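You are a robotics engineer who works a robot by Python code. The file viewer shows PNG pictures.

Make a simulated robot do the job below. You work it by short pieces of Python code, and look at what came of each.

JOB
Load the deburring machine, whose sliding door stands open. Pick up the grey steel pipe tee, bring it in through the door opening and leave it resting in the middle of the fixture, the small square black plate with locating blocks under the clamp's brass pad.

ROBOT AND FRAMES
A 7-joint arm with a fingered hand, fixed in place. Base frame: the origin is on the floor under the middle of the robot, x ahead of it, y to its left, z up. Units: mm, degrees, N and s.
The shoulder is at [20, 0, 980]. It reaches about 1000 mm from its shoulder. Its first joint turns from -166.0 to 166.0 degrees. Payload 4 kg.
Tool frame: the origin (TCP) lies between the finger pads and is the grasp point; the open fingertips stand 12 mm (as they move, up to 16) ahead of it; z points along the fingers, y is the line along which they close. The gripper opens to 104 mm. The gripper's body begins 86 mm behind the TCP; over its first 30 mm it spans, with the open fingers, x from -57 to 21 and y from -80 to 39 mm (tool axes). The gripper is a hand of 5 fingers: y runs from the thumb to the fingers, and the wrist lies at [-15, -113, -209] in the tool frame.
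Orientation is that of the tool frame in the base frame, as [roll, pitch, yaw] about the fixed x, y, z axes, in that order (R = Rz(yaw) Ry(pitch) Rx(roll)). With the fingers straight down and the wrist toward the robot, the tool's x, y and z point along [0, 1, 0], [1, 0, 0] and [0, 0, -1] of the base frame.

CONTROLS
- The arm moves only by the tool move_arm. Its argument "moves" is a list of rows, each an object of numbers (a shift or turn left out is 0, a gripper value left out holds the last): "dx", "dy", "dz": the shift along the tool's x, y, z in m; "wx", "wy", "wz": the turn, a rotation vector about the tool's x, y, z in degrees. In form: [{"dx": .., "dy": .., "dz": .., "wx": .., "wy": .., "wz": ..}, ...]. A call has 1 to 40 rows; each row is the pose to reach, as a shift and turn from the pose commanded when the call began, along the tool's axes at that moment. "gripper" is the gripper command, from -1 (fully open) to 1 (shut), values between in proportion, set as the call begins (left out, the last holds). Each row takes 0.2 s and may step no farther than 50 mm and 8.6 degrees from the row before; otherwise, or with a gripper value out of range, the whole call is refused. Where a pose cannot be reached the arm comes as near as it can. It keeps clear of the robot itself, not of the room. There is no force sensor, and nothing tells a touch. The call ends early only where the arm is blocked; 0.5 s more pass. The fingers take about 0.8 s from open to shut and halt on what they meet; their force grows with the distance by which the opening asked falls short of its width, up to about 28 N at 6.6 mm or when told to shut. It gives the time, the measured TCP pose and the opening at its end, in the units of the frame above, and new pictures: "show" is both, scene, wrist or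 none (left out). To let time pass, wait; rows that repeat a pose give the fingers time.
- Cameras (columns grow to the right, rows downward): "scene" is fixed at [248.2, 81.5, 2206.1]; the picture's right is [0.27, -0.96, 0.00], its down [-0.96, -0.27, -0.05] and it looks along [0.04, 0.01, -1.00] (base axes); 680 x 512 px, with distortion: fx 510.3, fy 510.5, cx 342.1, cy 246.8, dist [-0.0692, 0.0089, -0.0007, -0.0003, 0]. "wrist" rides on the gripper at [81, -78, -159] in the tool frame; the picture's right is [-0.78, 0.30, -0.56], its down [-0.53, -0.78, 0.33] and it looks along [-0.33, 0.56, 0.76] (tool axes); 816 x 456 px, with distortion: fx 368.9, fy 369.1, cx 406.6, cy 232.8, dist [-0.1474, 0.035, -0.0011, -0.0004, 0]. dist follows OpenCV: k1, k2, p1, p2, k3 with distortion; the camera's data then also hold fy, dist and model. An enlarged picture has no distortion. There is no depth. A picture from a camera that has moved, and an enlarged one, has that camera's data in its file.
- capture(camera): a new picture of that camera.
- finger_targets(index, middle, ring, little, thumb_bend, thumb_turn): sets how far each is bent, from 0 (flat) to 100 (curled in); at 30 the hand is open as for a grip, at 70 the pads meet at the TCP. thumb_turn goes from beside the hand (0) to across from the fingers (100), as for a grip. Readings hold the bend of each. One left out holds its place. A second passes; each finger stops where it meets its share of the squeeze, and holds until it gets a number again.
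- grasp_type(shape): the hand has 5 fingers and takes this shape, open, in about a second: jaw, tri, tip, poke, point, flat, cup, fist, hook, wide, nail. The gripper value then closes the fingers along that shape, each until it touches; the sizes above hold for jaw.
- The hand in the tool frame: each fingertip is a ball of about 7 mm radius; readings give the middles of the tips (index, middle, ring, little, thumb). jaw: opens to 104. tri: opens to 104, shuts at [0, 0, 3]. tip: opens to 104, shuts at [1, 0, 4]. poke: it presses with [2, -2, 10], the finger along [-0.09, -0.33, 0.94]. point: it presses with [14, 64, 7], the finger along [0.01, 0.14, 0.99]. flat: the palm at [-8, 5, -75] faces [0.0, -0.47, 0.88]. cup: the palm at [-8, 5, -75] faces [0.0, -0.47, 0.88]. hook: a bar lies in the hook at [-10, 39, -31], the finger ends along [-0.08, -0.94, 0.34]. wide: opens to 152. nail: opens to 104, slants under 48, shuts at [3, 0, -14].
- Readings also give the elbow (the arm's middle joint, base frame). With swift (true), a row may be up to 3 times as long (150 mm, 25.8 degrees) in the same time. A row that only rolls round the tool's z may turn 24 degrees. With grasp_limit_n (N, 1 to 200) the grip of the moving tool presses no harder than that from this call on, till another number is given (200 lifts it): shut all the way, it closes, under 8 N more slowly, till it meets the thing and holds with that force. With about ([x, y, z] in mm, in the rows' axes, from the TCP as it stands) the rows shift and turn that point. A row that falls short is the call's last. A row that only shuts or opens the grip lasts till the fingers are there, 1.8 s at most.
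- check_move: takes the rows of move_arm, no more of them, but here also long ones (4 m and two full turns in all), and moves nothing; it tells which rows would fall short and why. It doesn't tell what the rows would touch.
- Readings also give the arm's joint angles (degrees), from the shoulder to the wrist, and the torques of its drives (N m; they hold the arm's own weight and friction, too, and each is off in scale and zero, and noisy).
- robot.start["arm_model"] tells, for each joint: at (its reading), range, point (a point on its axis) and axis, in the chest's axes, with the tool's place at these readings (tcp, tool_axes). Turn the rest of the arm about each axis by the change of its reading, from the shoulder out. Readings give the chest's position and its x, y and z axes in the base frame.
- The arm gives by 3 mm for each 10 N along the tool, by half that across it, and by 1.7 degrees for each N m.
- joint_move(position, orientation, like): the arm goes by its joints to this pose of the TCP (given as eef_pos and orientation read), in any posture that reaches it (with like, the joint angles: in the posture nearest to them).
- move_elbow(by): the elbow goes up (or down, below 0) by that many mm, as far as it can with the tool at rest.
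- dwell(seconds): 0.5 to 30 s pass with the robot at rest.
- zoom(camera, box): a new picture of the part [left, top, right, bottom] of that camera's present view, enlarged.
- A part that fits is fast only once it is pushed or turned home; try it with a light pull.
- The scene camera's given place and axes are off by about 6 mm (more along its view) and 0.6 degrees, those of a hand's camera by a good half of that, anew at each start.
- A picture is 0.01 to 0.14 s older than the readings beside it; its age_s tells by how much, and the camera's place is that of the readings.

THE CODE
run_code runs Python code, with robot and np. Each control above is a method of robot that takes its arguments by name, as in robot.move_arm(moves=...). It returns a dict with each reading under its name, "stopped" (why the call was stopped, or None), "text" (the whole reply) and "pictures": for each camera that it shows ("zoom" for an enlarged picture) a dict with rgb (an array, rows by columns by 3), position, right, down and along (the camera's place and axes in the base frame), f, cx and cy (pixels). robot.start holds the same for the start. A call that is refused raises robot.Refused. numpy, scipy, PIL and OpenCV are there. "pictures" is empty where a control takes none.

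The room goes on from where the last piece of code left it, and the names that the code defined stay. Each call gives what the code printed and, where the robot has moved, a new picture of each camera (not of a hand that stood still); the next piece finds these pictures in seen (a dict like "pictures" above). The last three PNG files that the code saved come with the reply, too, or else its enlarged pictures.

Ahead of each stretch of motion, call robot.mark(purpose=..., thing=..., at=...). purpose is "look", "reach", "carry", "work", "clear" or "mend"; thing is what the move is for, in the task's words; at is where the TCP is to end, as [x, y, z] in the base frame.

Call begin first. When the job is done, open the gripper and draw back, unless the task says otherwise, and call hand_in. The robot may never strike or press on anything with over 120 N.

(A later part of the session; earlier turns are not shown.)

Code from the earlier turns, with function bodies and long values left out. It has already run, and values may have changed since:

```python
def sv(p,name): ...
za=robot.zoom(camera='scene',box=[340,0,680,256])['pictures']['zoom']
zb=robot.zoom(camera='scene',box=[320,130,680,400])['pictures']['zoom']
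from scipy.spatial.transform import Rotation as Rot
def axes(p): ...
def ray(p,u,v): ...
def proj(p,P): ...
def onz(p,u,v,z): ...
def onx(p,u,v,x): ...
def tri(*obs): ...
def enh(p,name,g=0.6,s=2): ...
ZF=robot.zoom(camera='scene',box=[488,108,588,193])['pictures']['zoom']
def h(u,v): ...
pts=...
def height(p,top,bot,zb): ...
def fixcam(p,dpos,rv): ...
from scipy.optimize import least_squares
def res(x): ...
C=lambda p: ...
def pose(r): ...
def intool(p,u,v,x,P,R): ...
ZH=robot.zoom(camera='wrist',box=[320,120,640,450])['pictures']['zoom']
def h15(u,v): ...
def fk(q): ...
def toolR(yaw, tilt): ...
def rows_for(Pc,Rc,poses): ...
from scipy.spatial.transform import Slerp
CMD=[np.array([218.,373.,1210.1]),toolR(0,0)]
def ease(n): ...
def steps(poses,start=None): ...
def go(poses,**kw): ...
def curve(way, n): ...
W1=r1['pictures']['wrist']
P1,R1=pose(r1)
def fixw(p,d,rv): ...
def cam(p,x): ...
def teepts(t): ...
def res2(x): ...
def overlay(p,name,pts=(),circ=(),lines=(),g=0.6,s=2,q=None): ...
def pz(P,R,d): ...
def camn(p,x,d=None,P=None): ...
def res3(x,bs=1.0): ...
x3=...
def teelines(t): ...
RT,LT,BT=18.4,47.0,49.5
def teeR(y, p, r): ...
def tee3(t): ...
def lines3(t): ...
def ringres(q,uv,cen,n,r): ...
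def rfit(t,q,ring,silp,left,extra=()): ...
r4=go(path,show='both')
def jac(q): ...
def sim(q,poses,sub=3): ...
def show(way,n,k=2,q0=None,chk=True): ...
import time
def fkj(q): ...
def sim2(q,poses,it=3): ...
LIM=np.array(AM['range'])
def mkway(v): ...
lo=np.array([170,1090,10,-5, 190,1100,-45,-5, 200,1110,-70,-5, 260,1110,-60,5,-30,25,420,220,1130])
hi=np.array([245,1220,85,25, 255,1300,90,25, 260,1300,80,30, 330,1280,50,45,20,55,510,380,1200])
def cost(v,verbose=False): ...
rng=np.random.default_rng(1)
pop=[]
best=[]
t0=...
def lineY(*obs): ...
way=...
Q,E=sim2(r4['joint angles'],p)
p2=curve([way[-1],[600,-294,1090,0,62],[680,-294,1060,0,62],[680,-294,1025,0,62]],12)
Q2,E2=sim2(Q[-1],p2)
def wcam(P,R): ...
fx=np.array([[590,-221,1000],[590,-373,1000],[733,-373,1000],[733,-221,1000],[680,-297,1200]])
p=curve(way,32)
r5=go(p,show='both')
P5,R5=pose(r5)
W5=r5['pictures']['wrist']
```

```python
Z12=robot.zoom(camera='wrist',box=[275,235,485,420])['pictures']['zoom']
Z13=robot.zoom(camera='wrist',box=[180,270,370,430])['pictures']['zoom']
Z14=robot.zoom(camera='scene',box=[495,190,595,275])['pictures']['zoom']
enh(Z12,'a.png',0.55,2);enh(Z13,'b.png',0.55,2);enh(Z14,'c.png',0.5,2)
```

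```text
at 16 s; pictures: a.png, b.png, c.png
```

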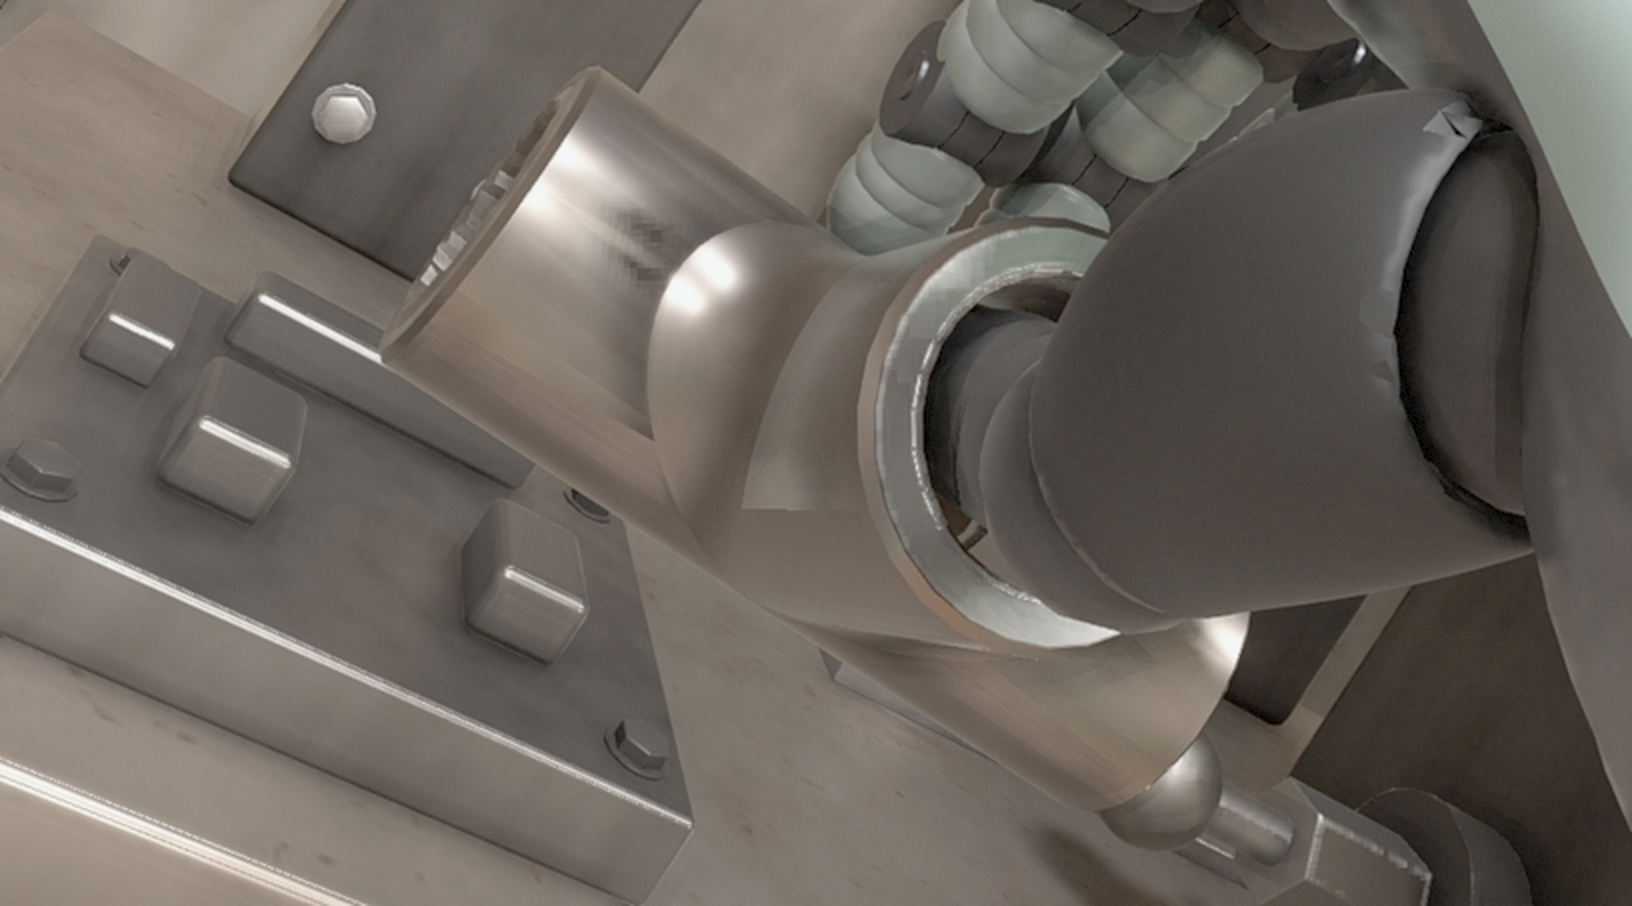

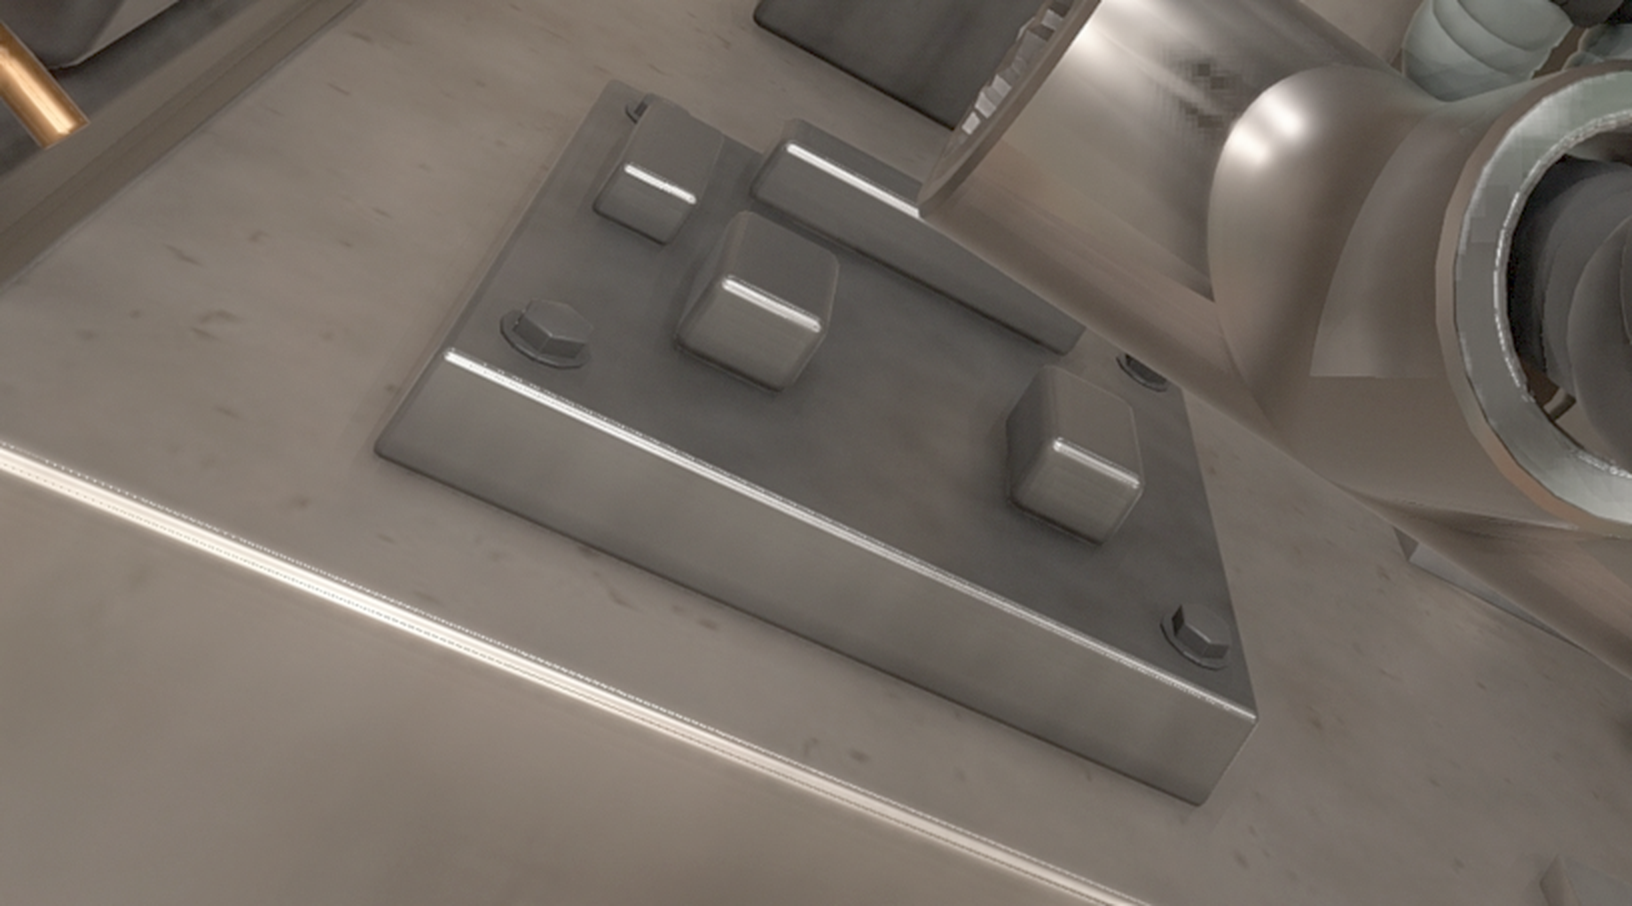

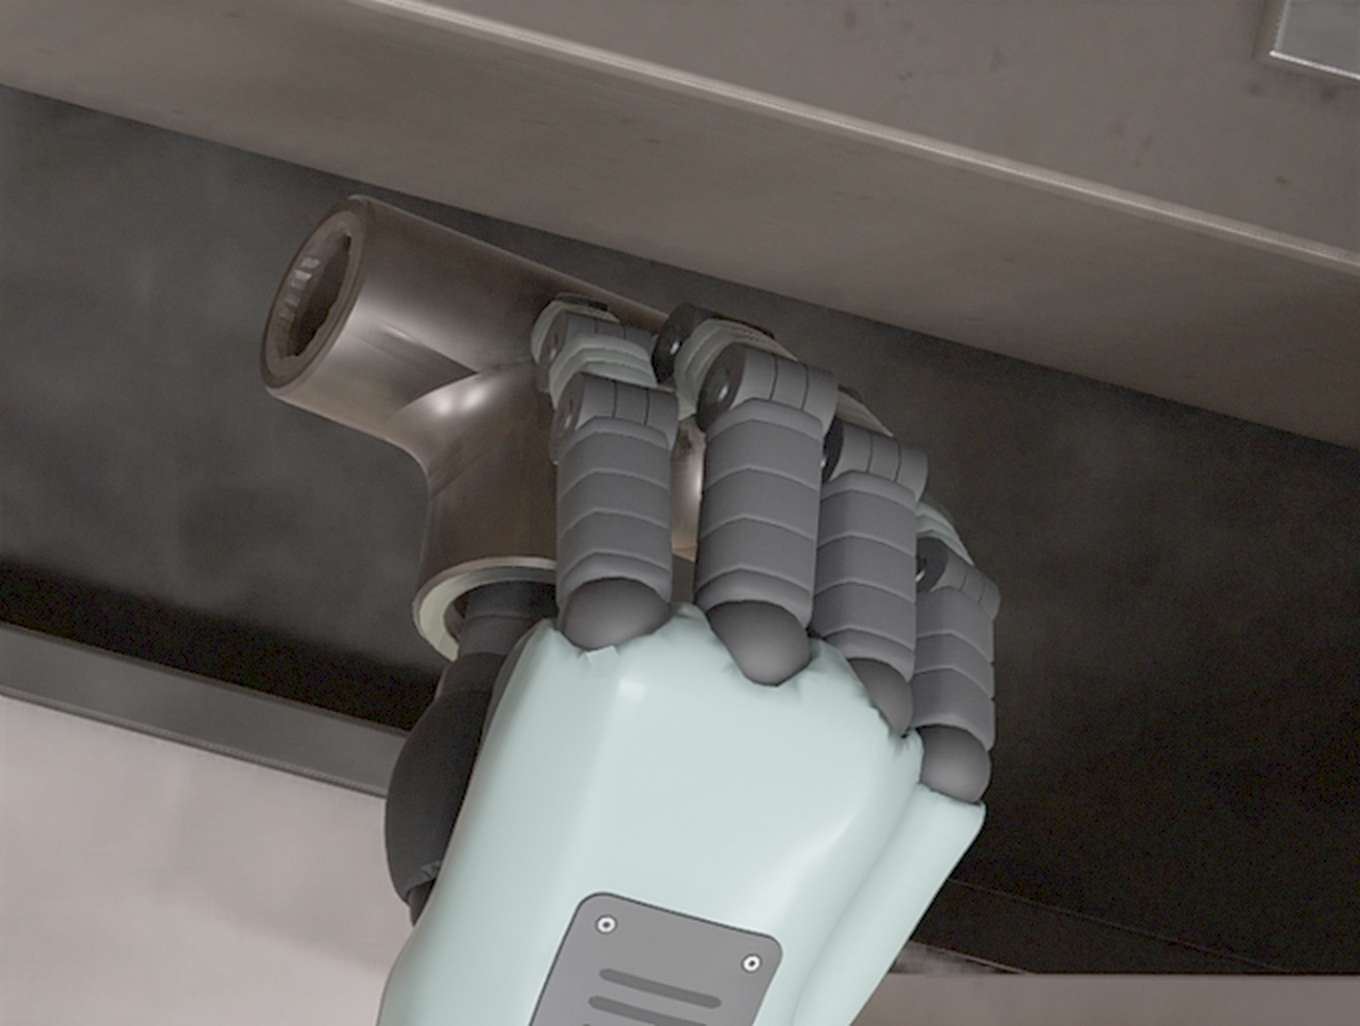

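```python
fxobs=[((215,740),(447,354)),((940,935),(1256,716)),((431,616),(723,281)),((528,642),(821,327)),((760,704),(1055,443)),((857,730),(1140,483)),((358,416),(626,167)),((431,436),(696,201)),((548,245),(788,146)),((183,756),(375,452)),((385,68),(610,81))]
fxobs=[(ZF,h(*a),Z13,h(*b)) for a,b in fxobs]
for a,ua,b,ub in fxobs: print(tri((cam(a,x3),*ua),(cam(b,x3),*ub)))
ring5=[h(*p) for p in [(1060,226),(980,248),(915,305),(883,385),(878,460),(897,535),(950,607),(1010,640),(1070,647)]]
sil5=[('run',h(650,102)),('run',h(790,204)),('run',h(450,405)),('run',h(650,533)),('run',h(1050,786))]
def rfit2(t,q,qs,ring,silp,lefts,sils):
    c,f,l,u=tee3(t);r=[]
    for uv in ring: r.append(ringres(q,uv,c-f*BT,f,17.3)/0.3)
    for qq,S in ((q,silp),(qs,sils)):
        for k,uv in S:
            o,d=ray(qq,*uv);n=np.cross(d,l if k=='run' else f);n/=np.linalg.norm(n);r.append((abs(np.dot(o-c,n))-RT)/(0.3 if qq is q else 0.8))
    for qq,uv,sg in lefts:
        P=c+l*LT;r+=list((proj(qq,P)[0]-uv)*np.linalg.norm(P-qq['position'])/qq['f']/sg)
    return np.array(r)
sils5=[('run',h(450,232)),('run',h(630,301)),('run',h(330,421))]
s=least_squares(rfit2,[460,-288,1150,0,10,0],args=(cam(Z12,x3),cam(Z14,x3),ring5,sil5,[(cam(Z12,x3),h(487,210),0.5)],[]))
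t5=s.x;print(t5,s.fun)
overlay(Z12,'a.png',lines=lines3(t5),q=cam(Z12,x3));overlay(Z14,'b.png',lines=lines3(t5),q=cam(Z14,x3),pts=[P5+R5@np.array(t) for t in r5['fingertips']]+[P5+R5@x3[40+3*i:43+3*i] for i in range(4)])
c,f,l,u=tee3(t5)
print('tips in tee frame (f,l,u)',[teeR(*t5[3:6]).T@(P5+R5@np.array(t)-c) for t in r5['fingertips']])
print('tee centre in tool',R5.T@(c-P5),'branch end',R5.T@(c-f*BT-P5))
```

```text
(array([ 581.27, -215.59, 1037.57]), [1.6, 1.6])
(array([ 580.47, -362.13, 1039.23]), [1.8, 1.8])
(array([ 611.29, -246.43, 1053.36]), [2.1, 2.1])
(array([ 611.05, -265.23, 1053.98]), [1.7, 1.7])
(array([ 610.99, -312.28, 1053.9 ]), [2.2, 2.2])
(array([ 610.88, -330.98, 1054.4 ]), [1.7, 1.7])
(array([ 646.94, -224.13, 1049.61]), [2.2, 2.2])
(array([ 646.63, -238.38, 1050.09]), [1.9, 1.9])
(array([ 687.95, -250.67, 1053.39]), [2.4, 2.4])
(array([ 581.64, -215.02, 1019.41]), [1.7, 1.7])
(array([ 719.89, -214.88, 1037.25]), [1.7, 1.7])
[ 456.77 -288.94 1146.55   -6.84   25.21    2.41] [ 1.   -0.61 -0.23 -0.46  0.13  0.6   0.48 -0.14 -0.53  0.57 -0.59 -0.2   0.12 -0.05  0.13 -0.48]
tips in tee frame (f,l,u) [array([-3.81,  9.21, 25.09]), array([-4.67, -7.58, 25.28]), array([ -5.69, -23.48,  25.51]), array([-14.08, -39.98,  30.73]), array([-6.95,  0.67, 10.92])]
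tee centre in tool [ -1.38 -16.51   9.78] branch end [  3.   -24.22 -38.92]
at 16 s; pictures: a.png, b.png
```

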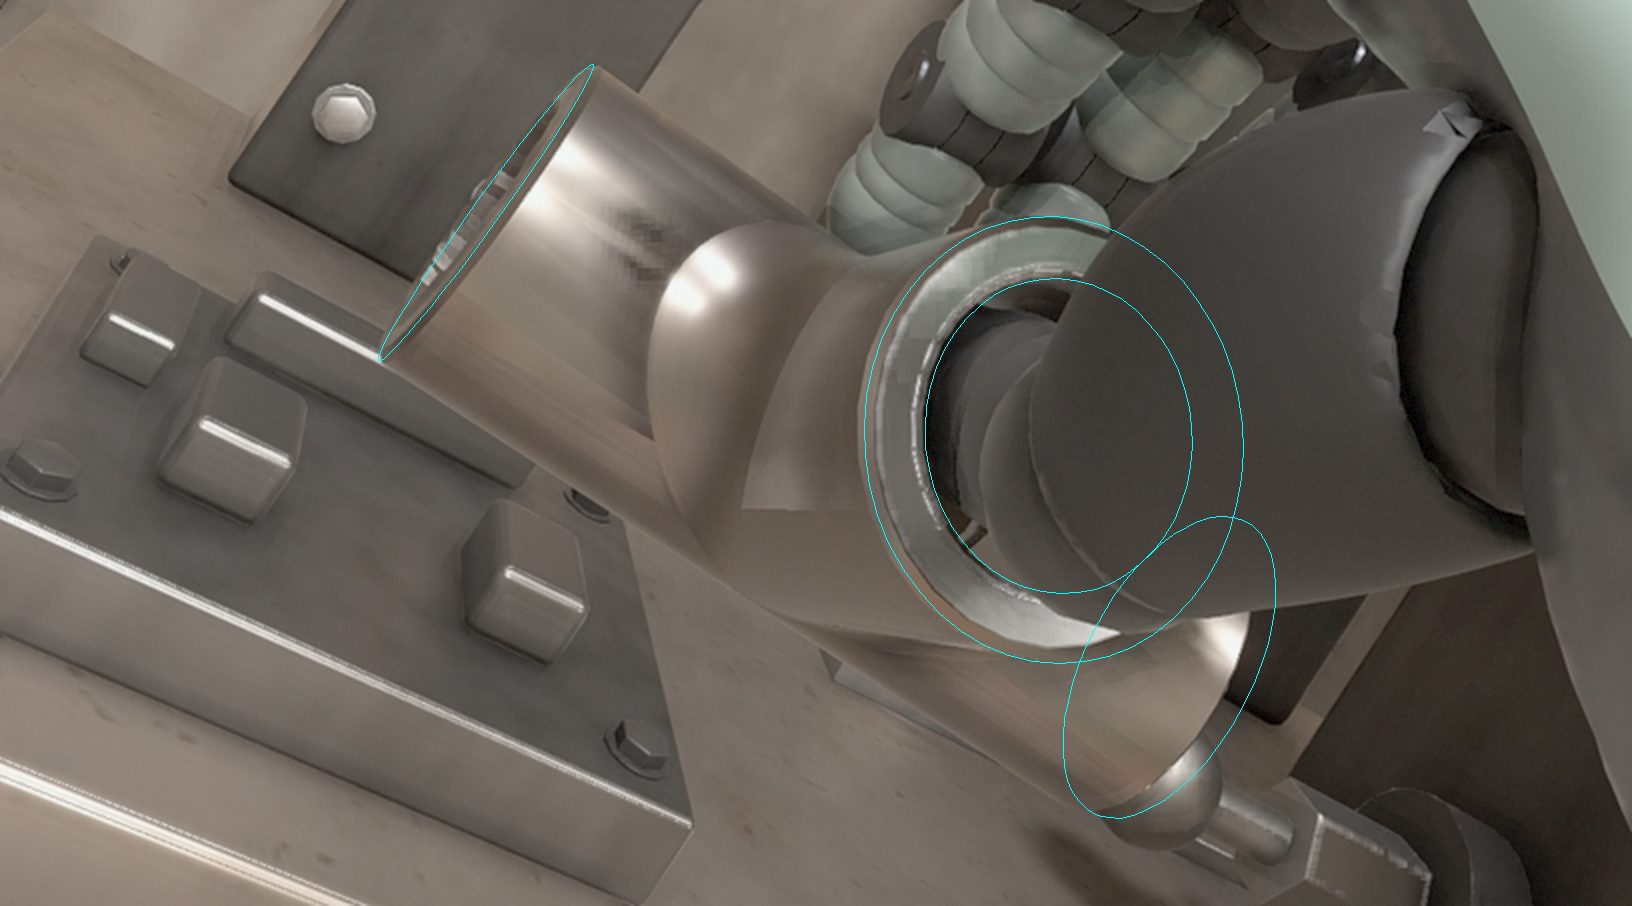

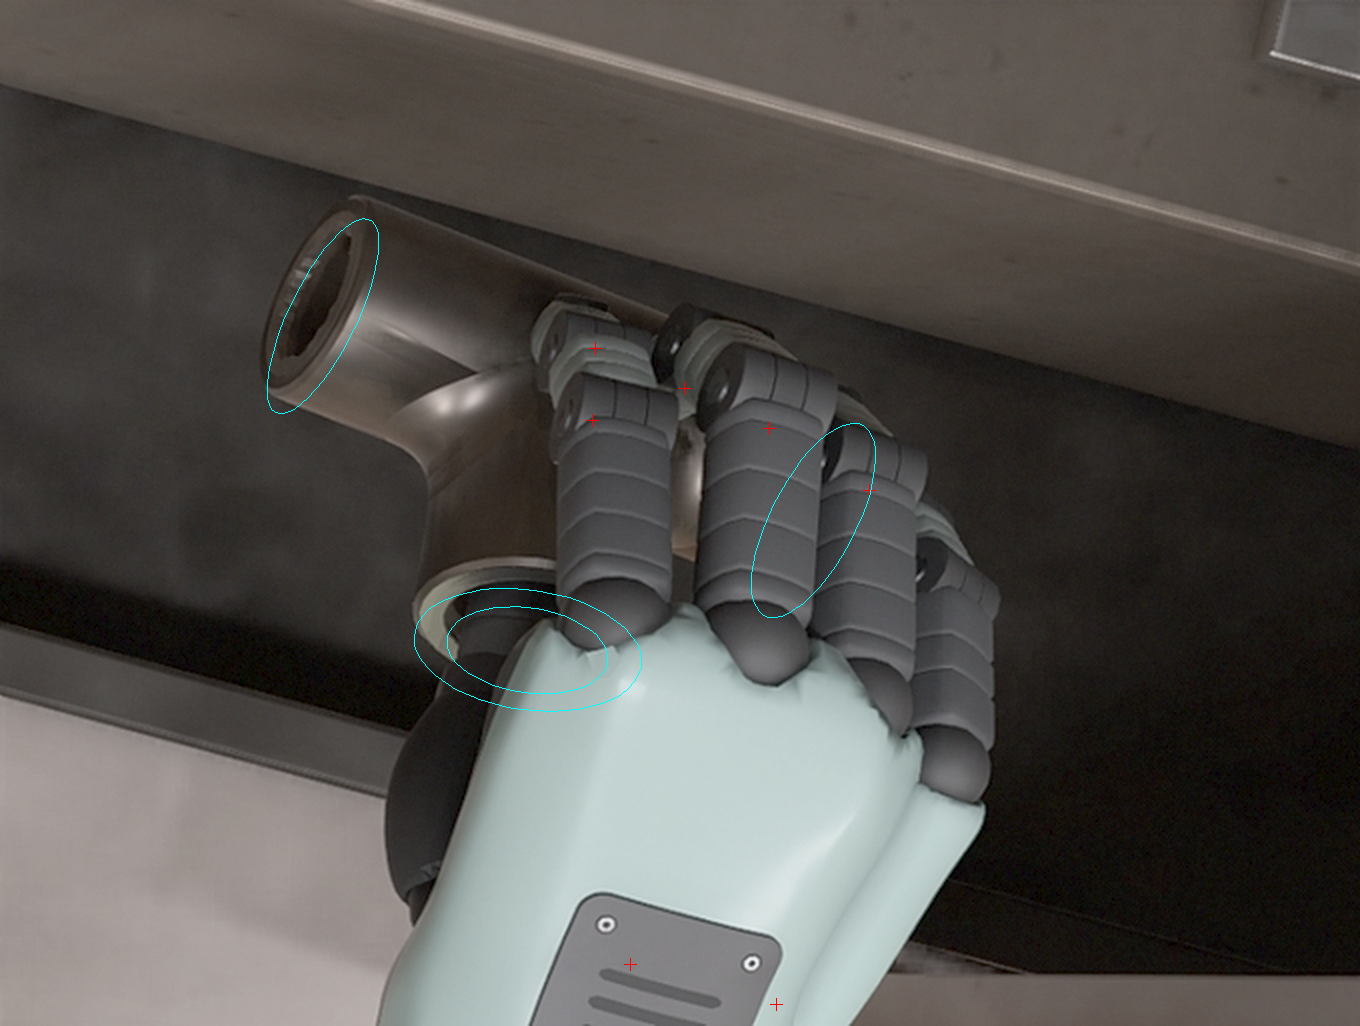

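```python
def res4(x):
    r=list(res3(x[:52],30))
    d5=x[52:58];r+=list(d5/[.6,.6,.6,.12,.12,.12])
    cm=lambda p:camn(p,x,d5,P5)
    def rp(p,P,uv,s=0.7):
        q=cm(p);return list((proj(q,P)[0]-uv)*np.linalg.norm(P-q['position'])/p['f']/s)
    B=pz(P5,R5,d5)
    for i,uv in enumerate([(605,924),(751,963)]): r+=rp(Z14,B[0]+B[1]@x[40+3*i:43+3*i],h(*uv),0.5)
    r+=list(rfit2(x[58:64],cm(Z12),cm(Z14),ring5,sil5,[(cm(Z12),h(487,210),0.5),(cm(Z14),h(313,295),0.6)],sils5))
    for uv in [(418,605),(450,575),(500,563),(550,563),(432,640)]:
        c,f,l,u=tee3(x[58:64]);r.append(ringres(cm(Z14),h(*uv),c-f*BT,f,17.5)/1.2)
    F=x[64:].reshape(-1,3)
    for P,(a,ua,b,ub) in zip(F,fxobs): r+=rp(a,P,ua,0.9)+rp(b,P,ub,0.9)
    r+=[(F[0,2]-F[1,2])/.5,(F[0,2]-F[10,2])/.7]+[(F[2,2]-F[k,2])/.5 for k in(3,4,5)]
    return np.array(r)
F0=[tri((cam(a,x3),*ua),(cam(b,x3),*ub))[0] for a,ua,b,ub in fxobs]
s=least_squares(res4,np.r_[x3,np.zeros(6),t5,np.ravel(F0)]);x4=s.x
print(s.cost,x4[:12],'\n',x4[13:20],x4[28:40],x4[52:58],'\ntee',x4[58:64],'\nscrews',x4[40:52]);print(x4[64:].reshape(-1,3));print(s.fun[np.abs(s.fun)>1.5],np.where(np.abs(s.fun)>1.5))
print(np.sqrt(np.diag(np.linalg.inv(s.jac.T@s.jac)))[58:70])
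zp=x4[64:].reshape(-1,3)[[0,1,10],2].mean();zb_=x4[64:].reshape(-1,3)[2:6,2].mean();print(zp,zb_)
for k,v in pts.items(): print(k,[onz(cam(ZF,x4),*h(*q),zp if k=='plate' else zb_-(4 if k=='stop top' else 0))[:2] for q in v])
print('table edge',onz(cam(za,x4),*h(512,717),zp-19),onz(cam(za,x4),*h(1000,843),zp-19))
W5c=camn(W5,x4,x4[52:58],P5)
print('pad',tri((cam(ZF,x4),*h(1030,168)),(W5c,*h(745,327))),tri((cam(ZF,x4),*h(1275,238)),(W5c,*h(820,374))))
print('hose end',tri((cam(za,x4),*h(532,676)),(W5c,*h(292,515))),tri((cam(za,x4),*h(675,500)),(W5c,*h(526,346))))
print('ball',tri((cam(za,x4),*h(1146,678)),(camn(Z12,x4,x4[52:58],P5),*h(1160,788))))
```

```text
25.784625193616527 [ 3.17  3.73 -3.83 -0.42 -0.24 -0.63  1.57  2.6   2.26  0.02 -0.36  0.21] 
 [ 219.63  550.14 1006.82   62.46   47.1    49.67   18.7 ] [-0.72 -0.69  0.02  0.11 -0.06  0.06  0.45  0.37  0.07 -0.06  0.08 -0.07] [ 0.19  0.24 -0.07 -0.02 -0.   -0.02] 
tee [ 459.79 -289.28 1145.74   -5.97   25.35    2.94] 
screws [  -0.98   -0.95 -116.35  -25.28   -1.11 -116.16   -1.22  -25.61 -135.42  -25.6   -25.67 -136.18]
[[ 579.65 -216.72 1039.22]
 [ 579.95 -363.49 1039.33]
 [ 609.68 -247.52 1054.91]
 [ 609.82 -266.4  1054.95]
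 [ 609.8  -313.35 1054.88]
 [ 610.01 -332.22 1054.94]
 [ 645.46 -225.38 1050.98]
 [ 645.23 -239.58 1051.32]
 [ 686.65 -251.92 1054.47]
 [ 579.86 -216.09 1021.4 ]
 [ 718.23 -216.08 1038.96]]
[-1.58  1.96] (array([  5, 114]),)
[1.18 0.82 0.79 0.52 0.28 0.33 1.58 0.99 1.27 1.64 1.23 1.29]
1039.1673045341631 1054.9194551907995
plate [array([ 579.62, -216.72]), array([ 579.66, -363.95]), array([ 717.88, -364.42]), array([ 718.32, -216.23])]
rail top [array([ 686.48, -251.41]), array([ 686.62, -329.06]), array([ 703.73, -328.85]), array([ 704.11, -250.81])]
stop top [array([ 645.44, -224.95]), array([ 645.37, -239.7 ]), array([ 684.2, -239.4]), array([ 684.41, -224.4 ])]
L top [array([ 609.74, -247.21]), array([ 609.76, -266.67]), array([ 641.93, -266.82]), array([ 641.91, -247.33])]
R top [array([ 609.85, -313.19]), array([ 609.86, -332.64]), array([ 642.11, -332.46]), array([ 642.04, -312.8 ])]
table edge [ 550.82 -163.96 1020.17] [ 554.09 -472.4  1020.17]
pad (array([ 650.13, -268.14, 1238.82]), [2.4, 2.4]) (array([ 648.31, -311.09, 1241.27]), [0.2, 0.2])
hose end (array([ 561.81, -155.9 , 1079.9 ]), [0.8, 0.8]) (array([ 649.59, -186.54, 1170.84]), [1.2, 1.2])
ball (array([ 663.32, -516.29, 1057.25]), [0.5, 0.5])
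at 16 s; pictures: none, as the robot has not moved
```

```python
def inhand(t,P,R): return R.T@(t[:3]-P),R.T@teeR(*t[3:6])
B5=pz(P5,R5,x4[52:58]);cT,RT_=inhand(x4[58:64],*B5);print(cT)
def handfor(c,pitch,yaw=0,roll=0):
    R=teeR(yaw,pitch,roll)@RT_.T;return np.array(c,float)-R@cT,R
def blend(A,B,n,via=None):
    S=Slerp([0,1],Rot.from_matrix([A[1],B[1]]));out=[]
    for t in ease(n):
        P=(1-t)*A[0]+t*B[0] if via is None else (1-t)**2*A[0]+2*t*(1-t)*np.array(via)+t*t*B[0]
        out.append((P,S(t).as_matrix()))
    return out
SL=np.array([664.3,-290.5,1057.8])
H=handfor(SL+[0,0,34],17)
print(H[0],Rot.from_matrix(H[1]).as_euler('xyz',degrees=True))
Hc=(H[0]+[1.5,0,0],H[1])
p=blend(CMD,Hc,10,via=[590,-289,1150]);print(steps(p))
Q,E=sim2(r5['joint angles'],p);print(Q[-1],E[-1,3],E[-1,5])
for q in [(530,357),(480,378),(445,388)]: print([intool(W5,*q,x,P5,R5) for x in (5,-5)])
print(robot.check_move(moves=rows_for(CMD[0],CMD[1],p))['text'][:300])
robot.mark(purpose='carry',thing='grey steel pipe tee',at=[float(v) for v in H[0].round(0)])
r6=go(p,show='both');P6,R6=pose(r6)
Z15=robot.zoom(camera='wrist',box=[200,210,490,456])['pictures']['zoom']
Z16=robot.zoom(camera='scene',box=[488,108,588,193])['pictures']['zoom']
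t6=np.r_[P6+R6@cT,Rot.from_matrix(R6@RT_).as_euler('ZXY',degrees=True)[[0,2,1]]];print(t6)
def box(x0,x1,y0,y1,z): return np.array([[x0,y0,z],[x1,y0,z],[x1,y1,z],[x0,y1,z],[x0,y0,z]])
FXL=[box(686.5,704,-251.2,-329,1054.9),box(645.4,684.3,-224.7,-239.6,1051),box(609.8,642,-247.3,-266.7,1054.9),box(609.8,642,-313,-332.5,1054.9),box(579.6,718,-216.5,-364,1039.2)]
overlay(Z15,'a.png',lines=lines3(t6)+FXL,q=cam(Z15,x4),g=0.55);overlay(Z16,'b.png',lines=lines3(t6)+FXL,q=cam(Z16,x4),g=0.5)
```

```text
[ -1.94 -15.54  12.53]
[ 659.65 -287.64 1111.1 ] [116.27   3.98  95.43]
(np.float64(26.8), np.float64(1.3))
[ 84.98  79.77  98.53  90.59 -58.23  -2.59 -25.54] [  52.73 -372.46 1048.33] [ 425.87 -325.65 1102.83]
[array([  5.  , -40.21, -91.86]), array([ -5.  , -35.28, -83.2 ])]
[array([  5.  , -45.22, -74.02]), array([ -5.  , -40.95, -63.02])]
[array([  5.  , -48.04, -58.63]), array([ -5.  , -44.14, -45.61])]
every row is in reach
fingertips at the last pose, as now bent (base frame): [[667.0, -281.0, 1116.0], [666.0, -298.0, 1116.0], [664.0, -314.0, 1117.0], [657.0, -330.0, 1125.0], [660.0, -289.0, 1103.0]]
time_s: 18.4
eef_pos: [662.1, -287.1, 1109.8]
orientation: [116.3, 4.1, 95.4]
opening: 4.4
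shape: jaw
bend: [70.0, 71.0, 71.0, 70.0, 69.0, 100.0]
fingertips: [[5.8, 8.5, 2.6], [-11.2, 6.4, 1.0], [-27.5, 4.1, -2.3], [-42.6, 7.3, -12.0], [1.0, -7.2, 1.6]]
joint angles: [84.9, 79.6, 98.4, 90.7, -57.6, -2.8, -26.2]
joint torques: [-0.12, -20.99, 12.99, -2.45, -0.07, -2.63, -0.05]
elbow: [52.0, -373.8, 1046.9]
joints allow a turn about the tool's z of: [360.0, -160.0]
chest position: [-0.0, 0.7, 980.6]
chest axes: [[1.0, 0.0, -0.0001], [0.0, 1.0, 0.0], [0.0001, 0.0, 1.0]]
stopped None err [ 0.95  0.54 -1.3 ] [-0.13  0.02 -0.04]
[ 666.74 -290.   1090.5    -0.04   17.02   -0.13]
at 18 s; pictures: scene, wrist, a.png, b.png
```

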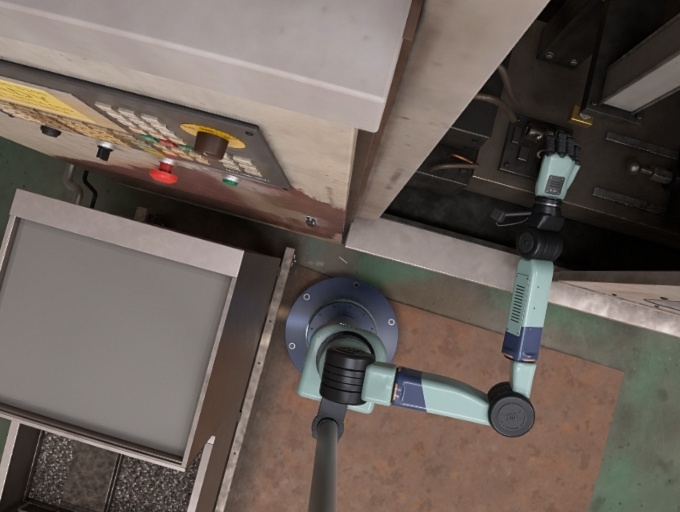

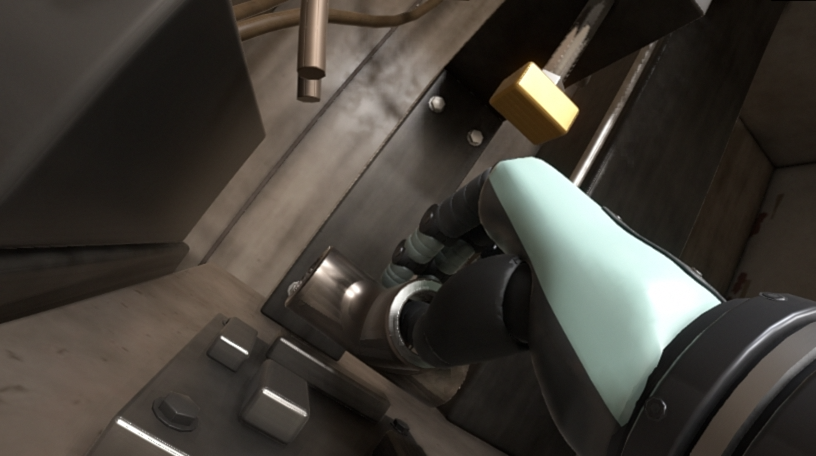

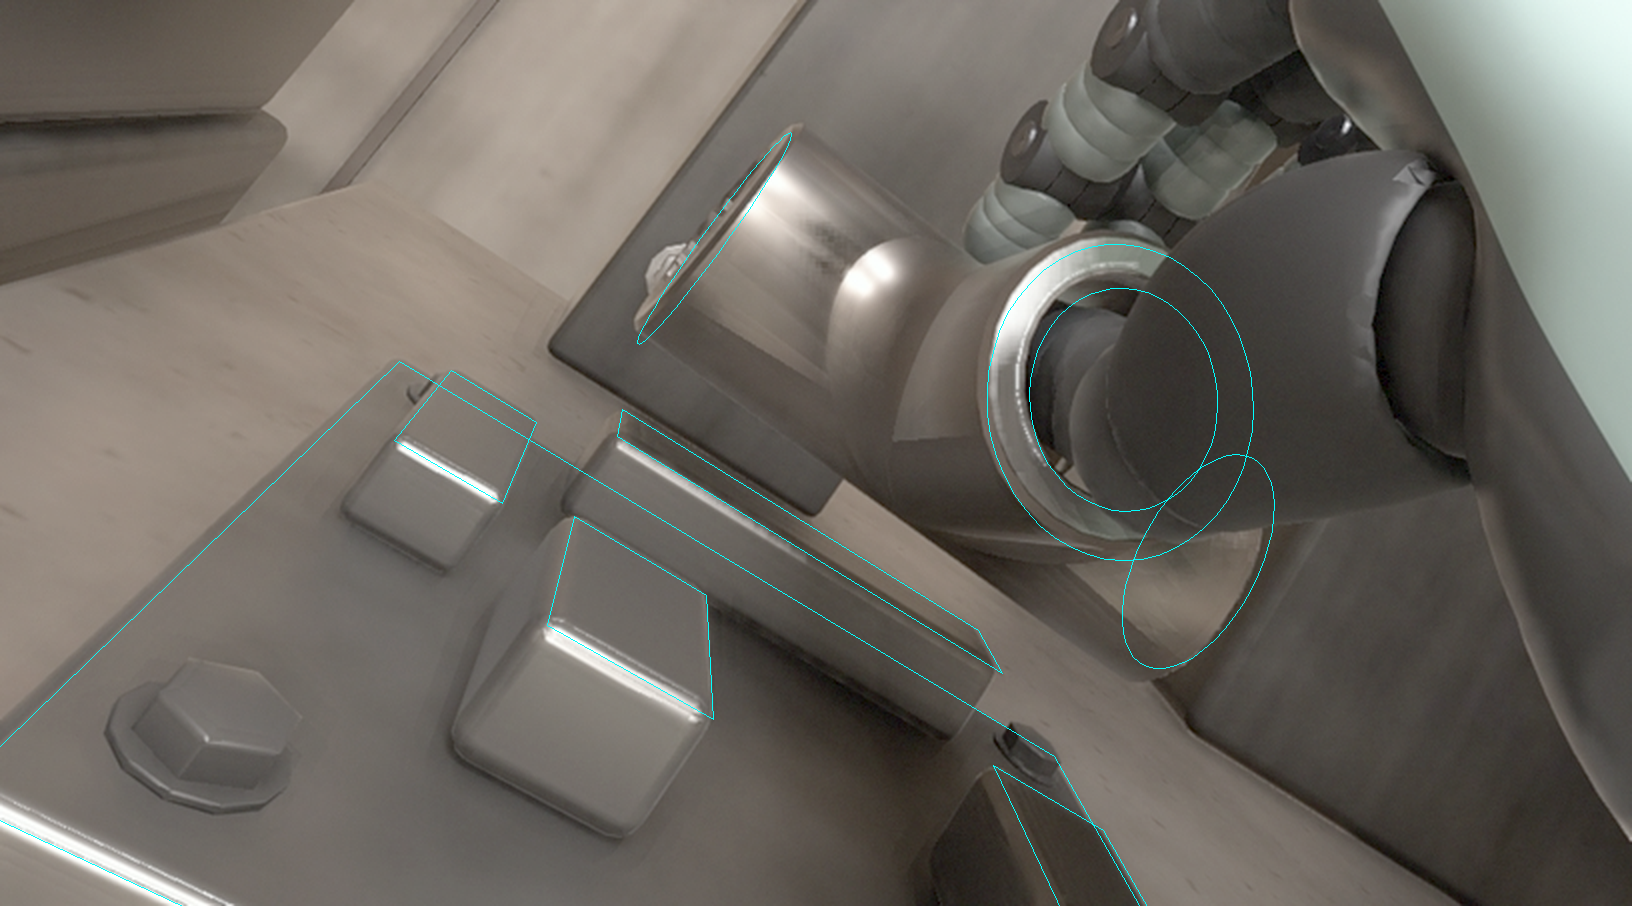

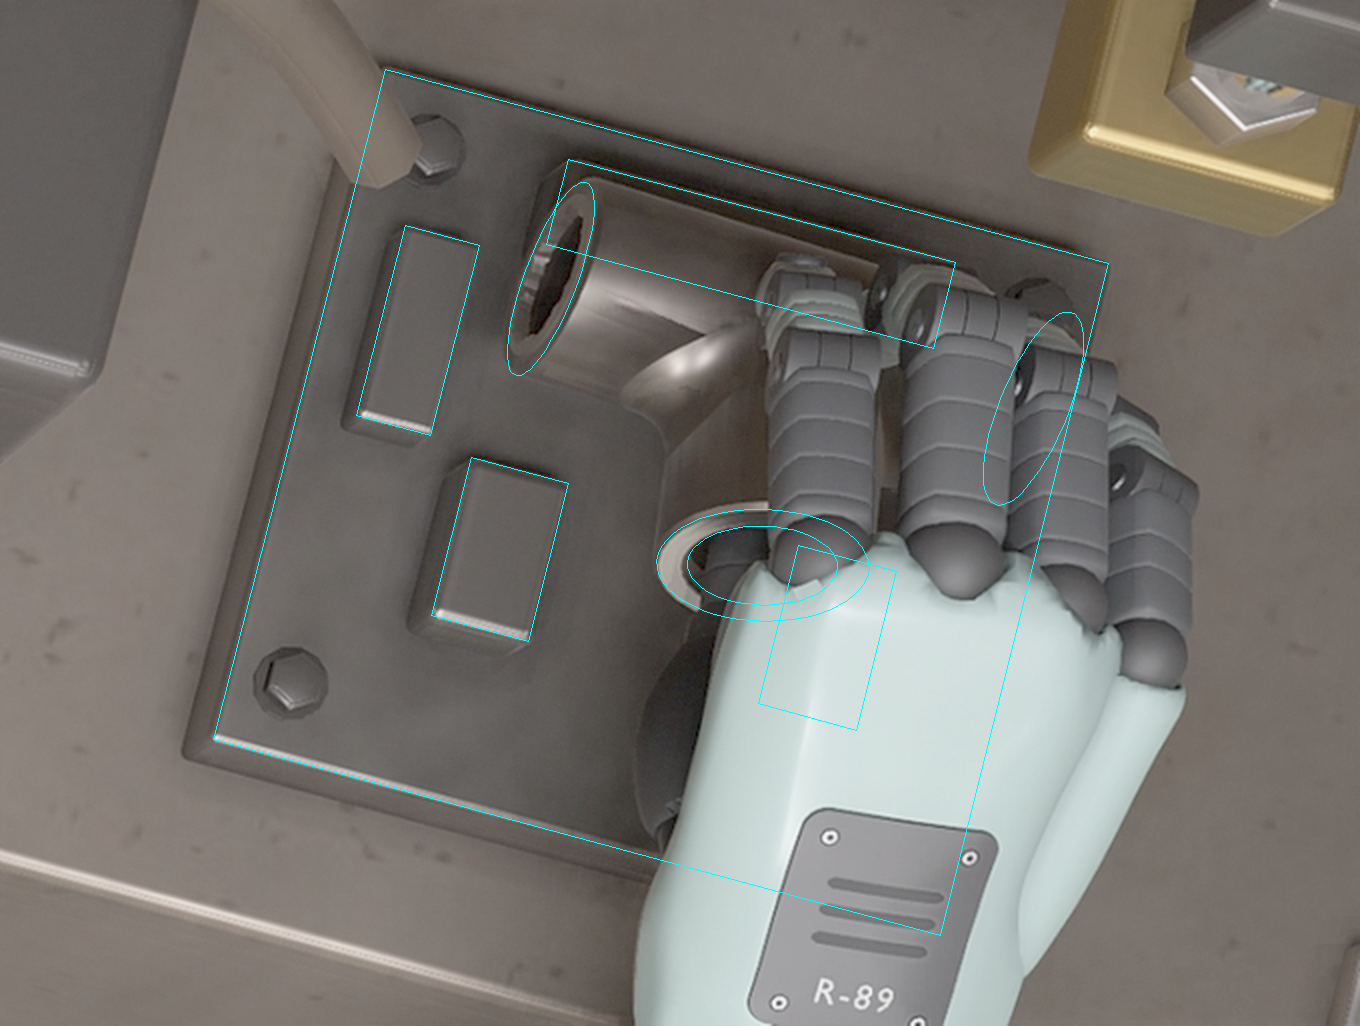

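```python
Z17=robot.zoom(camera='wrist',box=[275,235,485,420])['pictures']['zoom']
enh(Z17,'a.png',0.45,2)
```

```text
at 18 s; pictures: a.png
```

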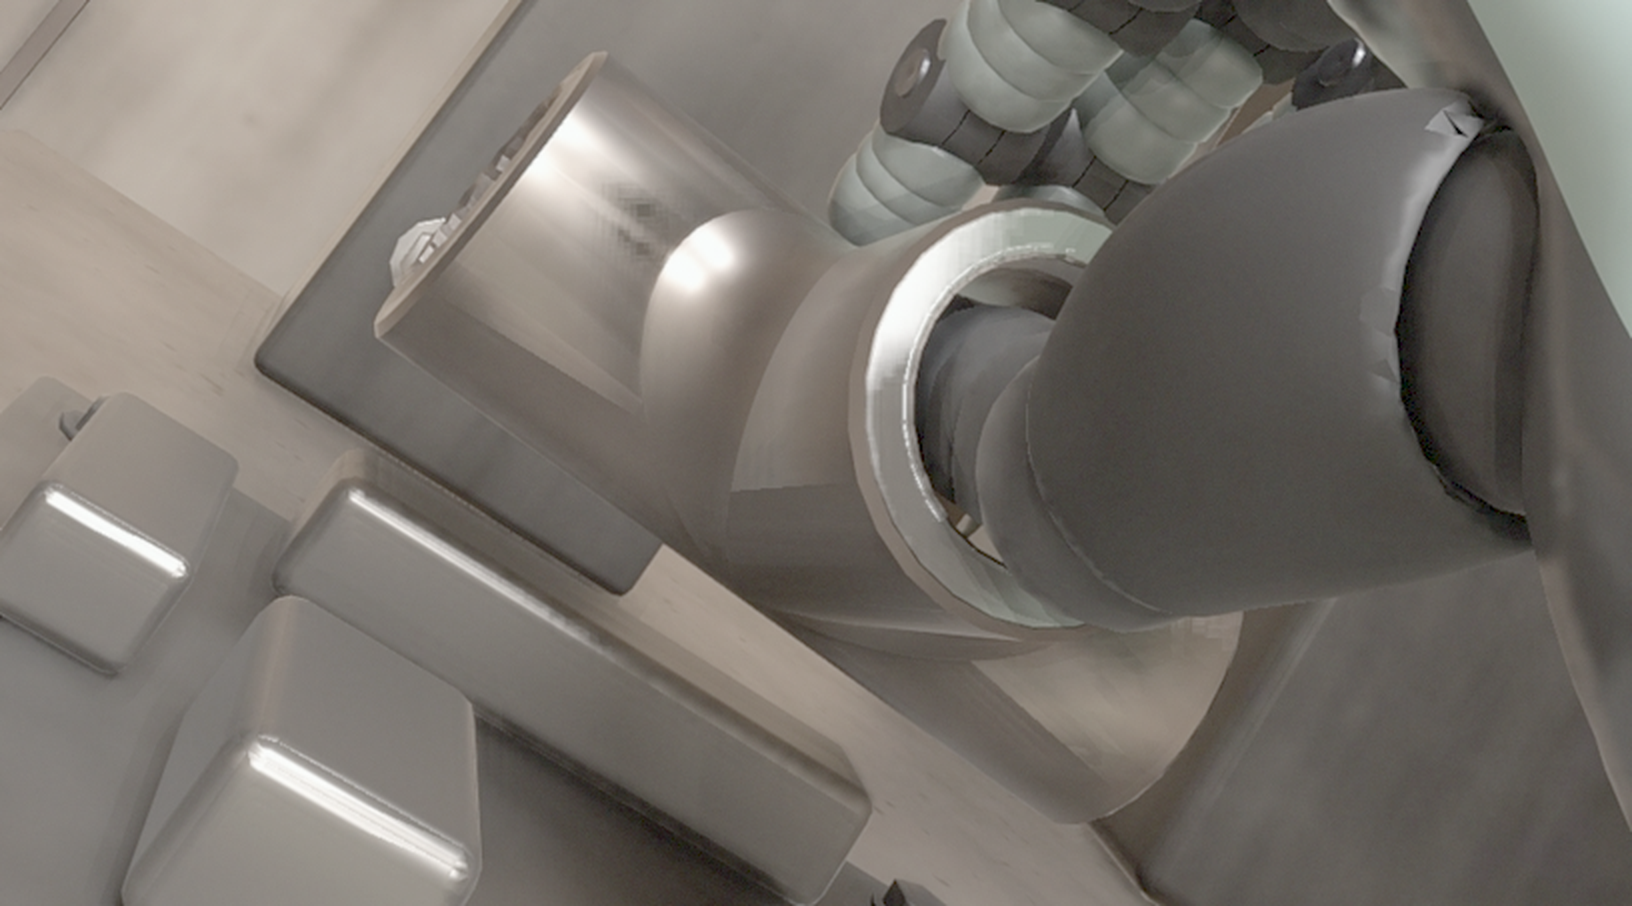

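```python
ring6=[h(*p) for p in [(1045,208),(970,226),(905,285),(872,360),(868,440),(888,515),(940,585),(1000,619),(1060,628)]]
sil6=[('run',h(660,96)),('run',h(780,195)),('run',h(450,391)),('run',h(660,545)),('run',h(900,714)),('run',h(1040,809))]
sils6=[('run',h(650,192)),('run',h(760,224)),('run',h(570,389))]
s=least_squares(rfit2,t6,args=(cam(Z17,x4),cam(Z16,x4),ring6,sil6,[(cam(Z17,x4),h(487,192),0.5),(cam(Z16,x4),h(550,275),0.6)],sils6))
t6=s.x;print(t6,s.fun)
overlay(Z17,'a.png',lines=lines3(t6)+FXL,q=cam(Z17,x4),g=0.45)
cT,RT_=inhand(t6,P6,R6);print(cT)
print('tips in tee frame',[teeR(*t6[3:6]).T@(P6+R6@np.array(t)-t6[:3]) for t in r6['fingertips']])
H=handfor(SL,18);print(H[0],Rot.from_matrix(H[1]).as_euler('xyz',degrees=True))
for dz in (0,-12):
    Q,E=sim2(r6['joint angles'],blend((P6,R6),(H[0]+[0,0,dz],H[1]),6));print(Q[-1],E[-1,3],E[-1,5])
```

```text
[ 665.64 -289.11 1089.79   -1.96   18.95    2.52] [ 2.13  0.39 -0.61 -0.39 -0.13  0.48  0.61  0.38  0.66  1.55 -0.06  0.51  1.49  0.72 -0.79  1.14  1.92  0.22  0.29 -0.45 -0.17 -0.45]
[ -0.9  -16.57  11.9 ]
tips in tee frame [array([-6.77, 10.  , 24.78]), array([-7.18, -7.18, 25.48]), array([ -9.36, -23.82,  26.11]), array([-17.32, -38.8 ,  32.78]), array([-9.23,  2.7 , 10.25])]
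[ 660.37 -287.73 1077.65] [115.68   6.72  97.28]
[ 83.69  91.46 104.75  90.84 -64.44   3.94 -33.29] [  61.74 -377.56  970.99] [ 426.61 -333.96 1067.78]
[ 83.69  93.28 104.73  91.23 -65.32   3.98 -34.17] [  61.7  -377.06  958.91] [ 426.61 -333.96 1055.78]
at 18 s; pictures: a.png
```

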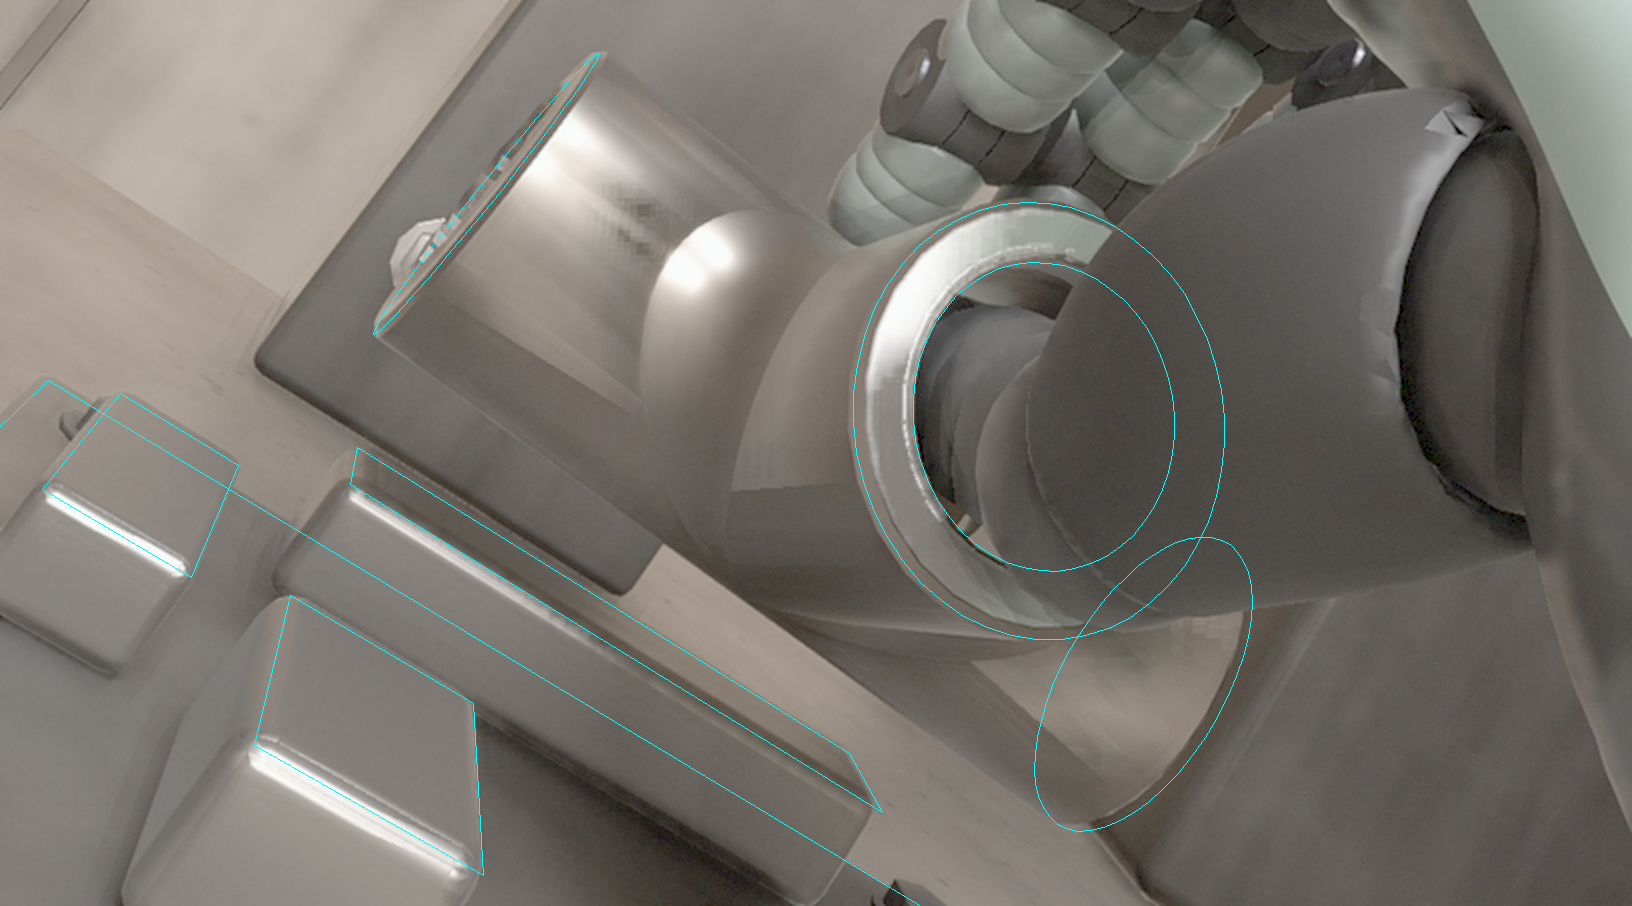

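```python
H=handfor(SL+[0,0,0.3],18,-0.3,1.5);err=P6-CMD[0]
Hc=(H[0]-err,H[1])
S=Slerp([0,1],Rot.from_matrix([CMD[1],Hc[1]]));p=[]
for a,b in [(0.35,0.14),(0.8,0.38),(1,0.62),(1,0.81),(1,0.94),(1,1)]:
    P=CMD[0]+(Hc[0]-CMD[0])*[a,a,b];p.append((P,S(a).as_matrix()))
robot.mark(purpose='carry',thing='grey steel pipe tee',at=[float(v) for v in H[0].round(0)])
r7=go(p,show='both');P7,R7=pose(r7)
Z18=robot.zoom(camera='wrist',box=[240,210,500,430])['pictures']['zoom']
Z19=robot.zoom(camera='scene',box=[488,108,588,193])['pictures']['zoom']
t7=np.r_[P7+R7@cT,Rot.from_matrix(R7@RT_).as_euler('ZXY',degrees=True)[[0,2,1]]];print(t7)
overlay(Z18,'a.png',lines=lines3(t7),q=cam(Z18,x4),g=0.45);overlay(Z19,'b.png',lines=lines3(t7),q=cam(Z19,x4),g=0.5)
```

```text
time_s: 19.9
eef_pos: [660.8, -287.6, 1079.2]
orientation: [115.4, 5.0, 97.0]
opening: 4.5
shape: jaw
bend: [70.0, 71.0, 71.0, 70.0, 70.0, 100.0]
fingertips: [[5.8, 8.5, 2.6], [-11.2, 6.4, 1.0], [-27.5, 4.1, -2.3], [-42.6, 7.3, -12.0], [1.0, -7.2, 1.6]]
joint angles: [84.1, 90.0, 103.4, 91.1, -63.1, 2.1, -31.6]
joint torques: [-0.27, -21.17, 11.92, -1.2, 0.09, -1.94, 0.0]
elbow: [58.2, -376.5, 981.3]
joints allow a turn about the tool's z of: [360.0, -160.0]
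chest position: [-0.0, 0.7, 980.6]
chest axes: [[1.0, 0.0, -0.0001], [0.0, 1.0, 0.0], [0.0001, 0.0, 1.0]]
stopped None err [ 1.37  1.18 -0.11] [ 0.24 -0.06  0.05]
[ 664.74 -289.78 1059.28   -0.25   17.94    1.74]
at 20 s; pictures: scene, wrist, a.png, b.png
```

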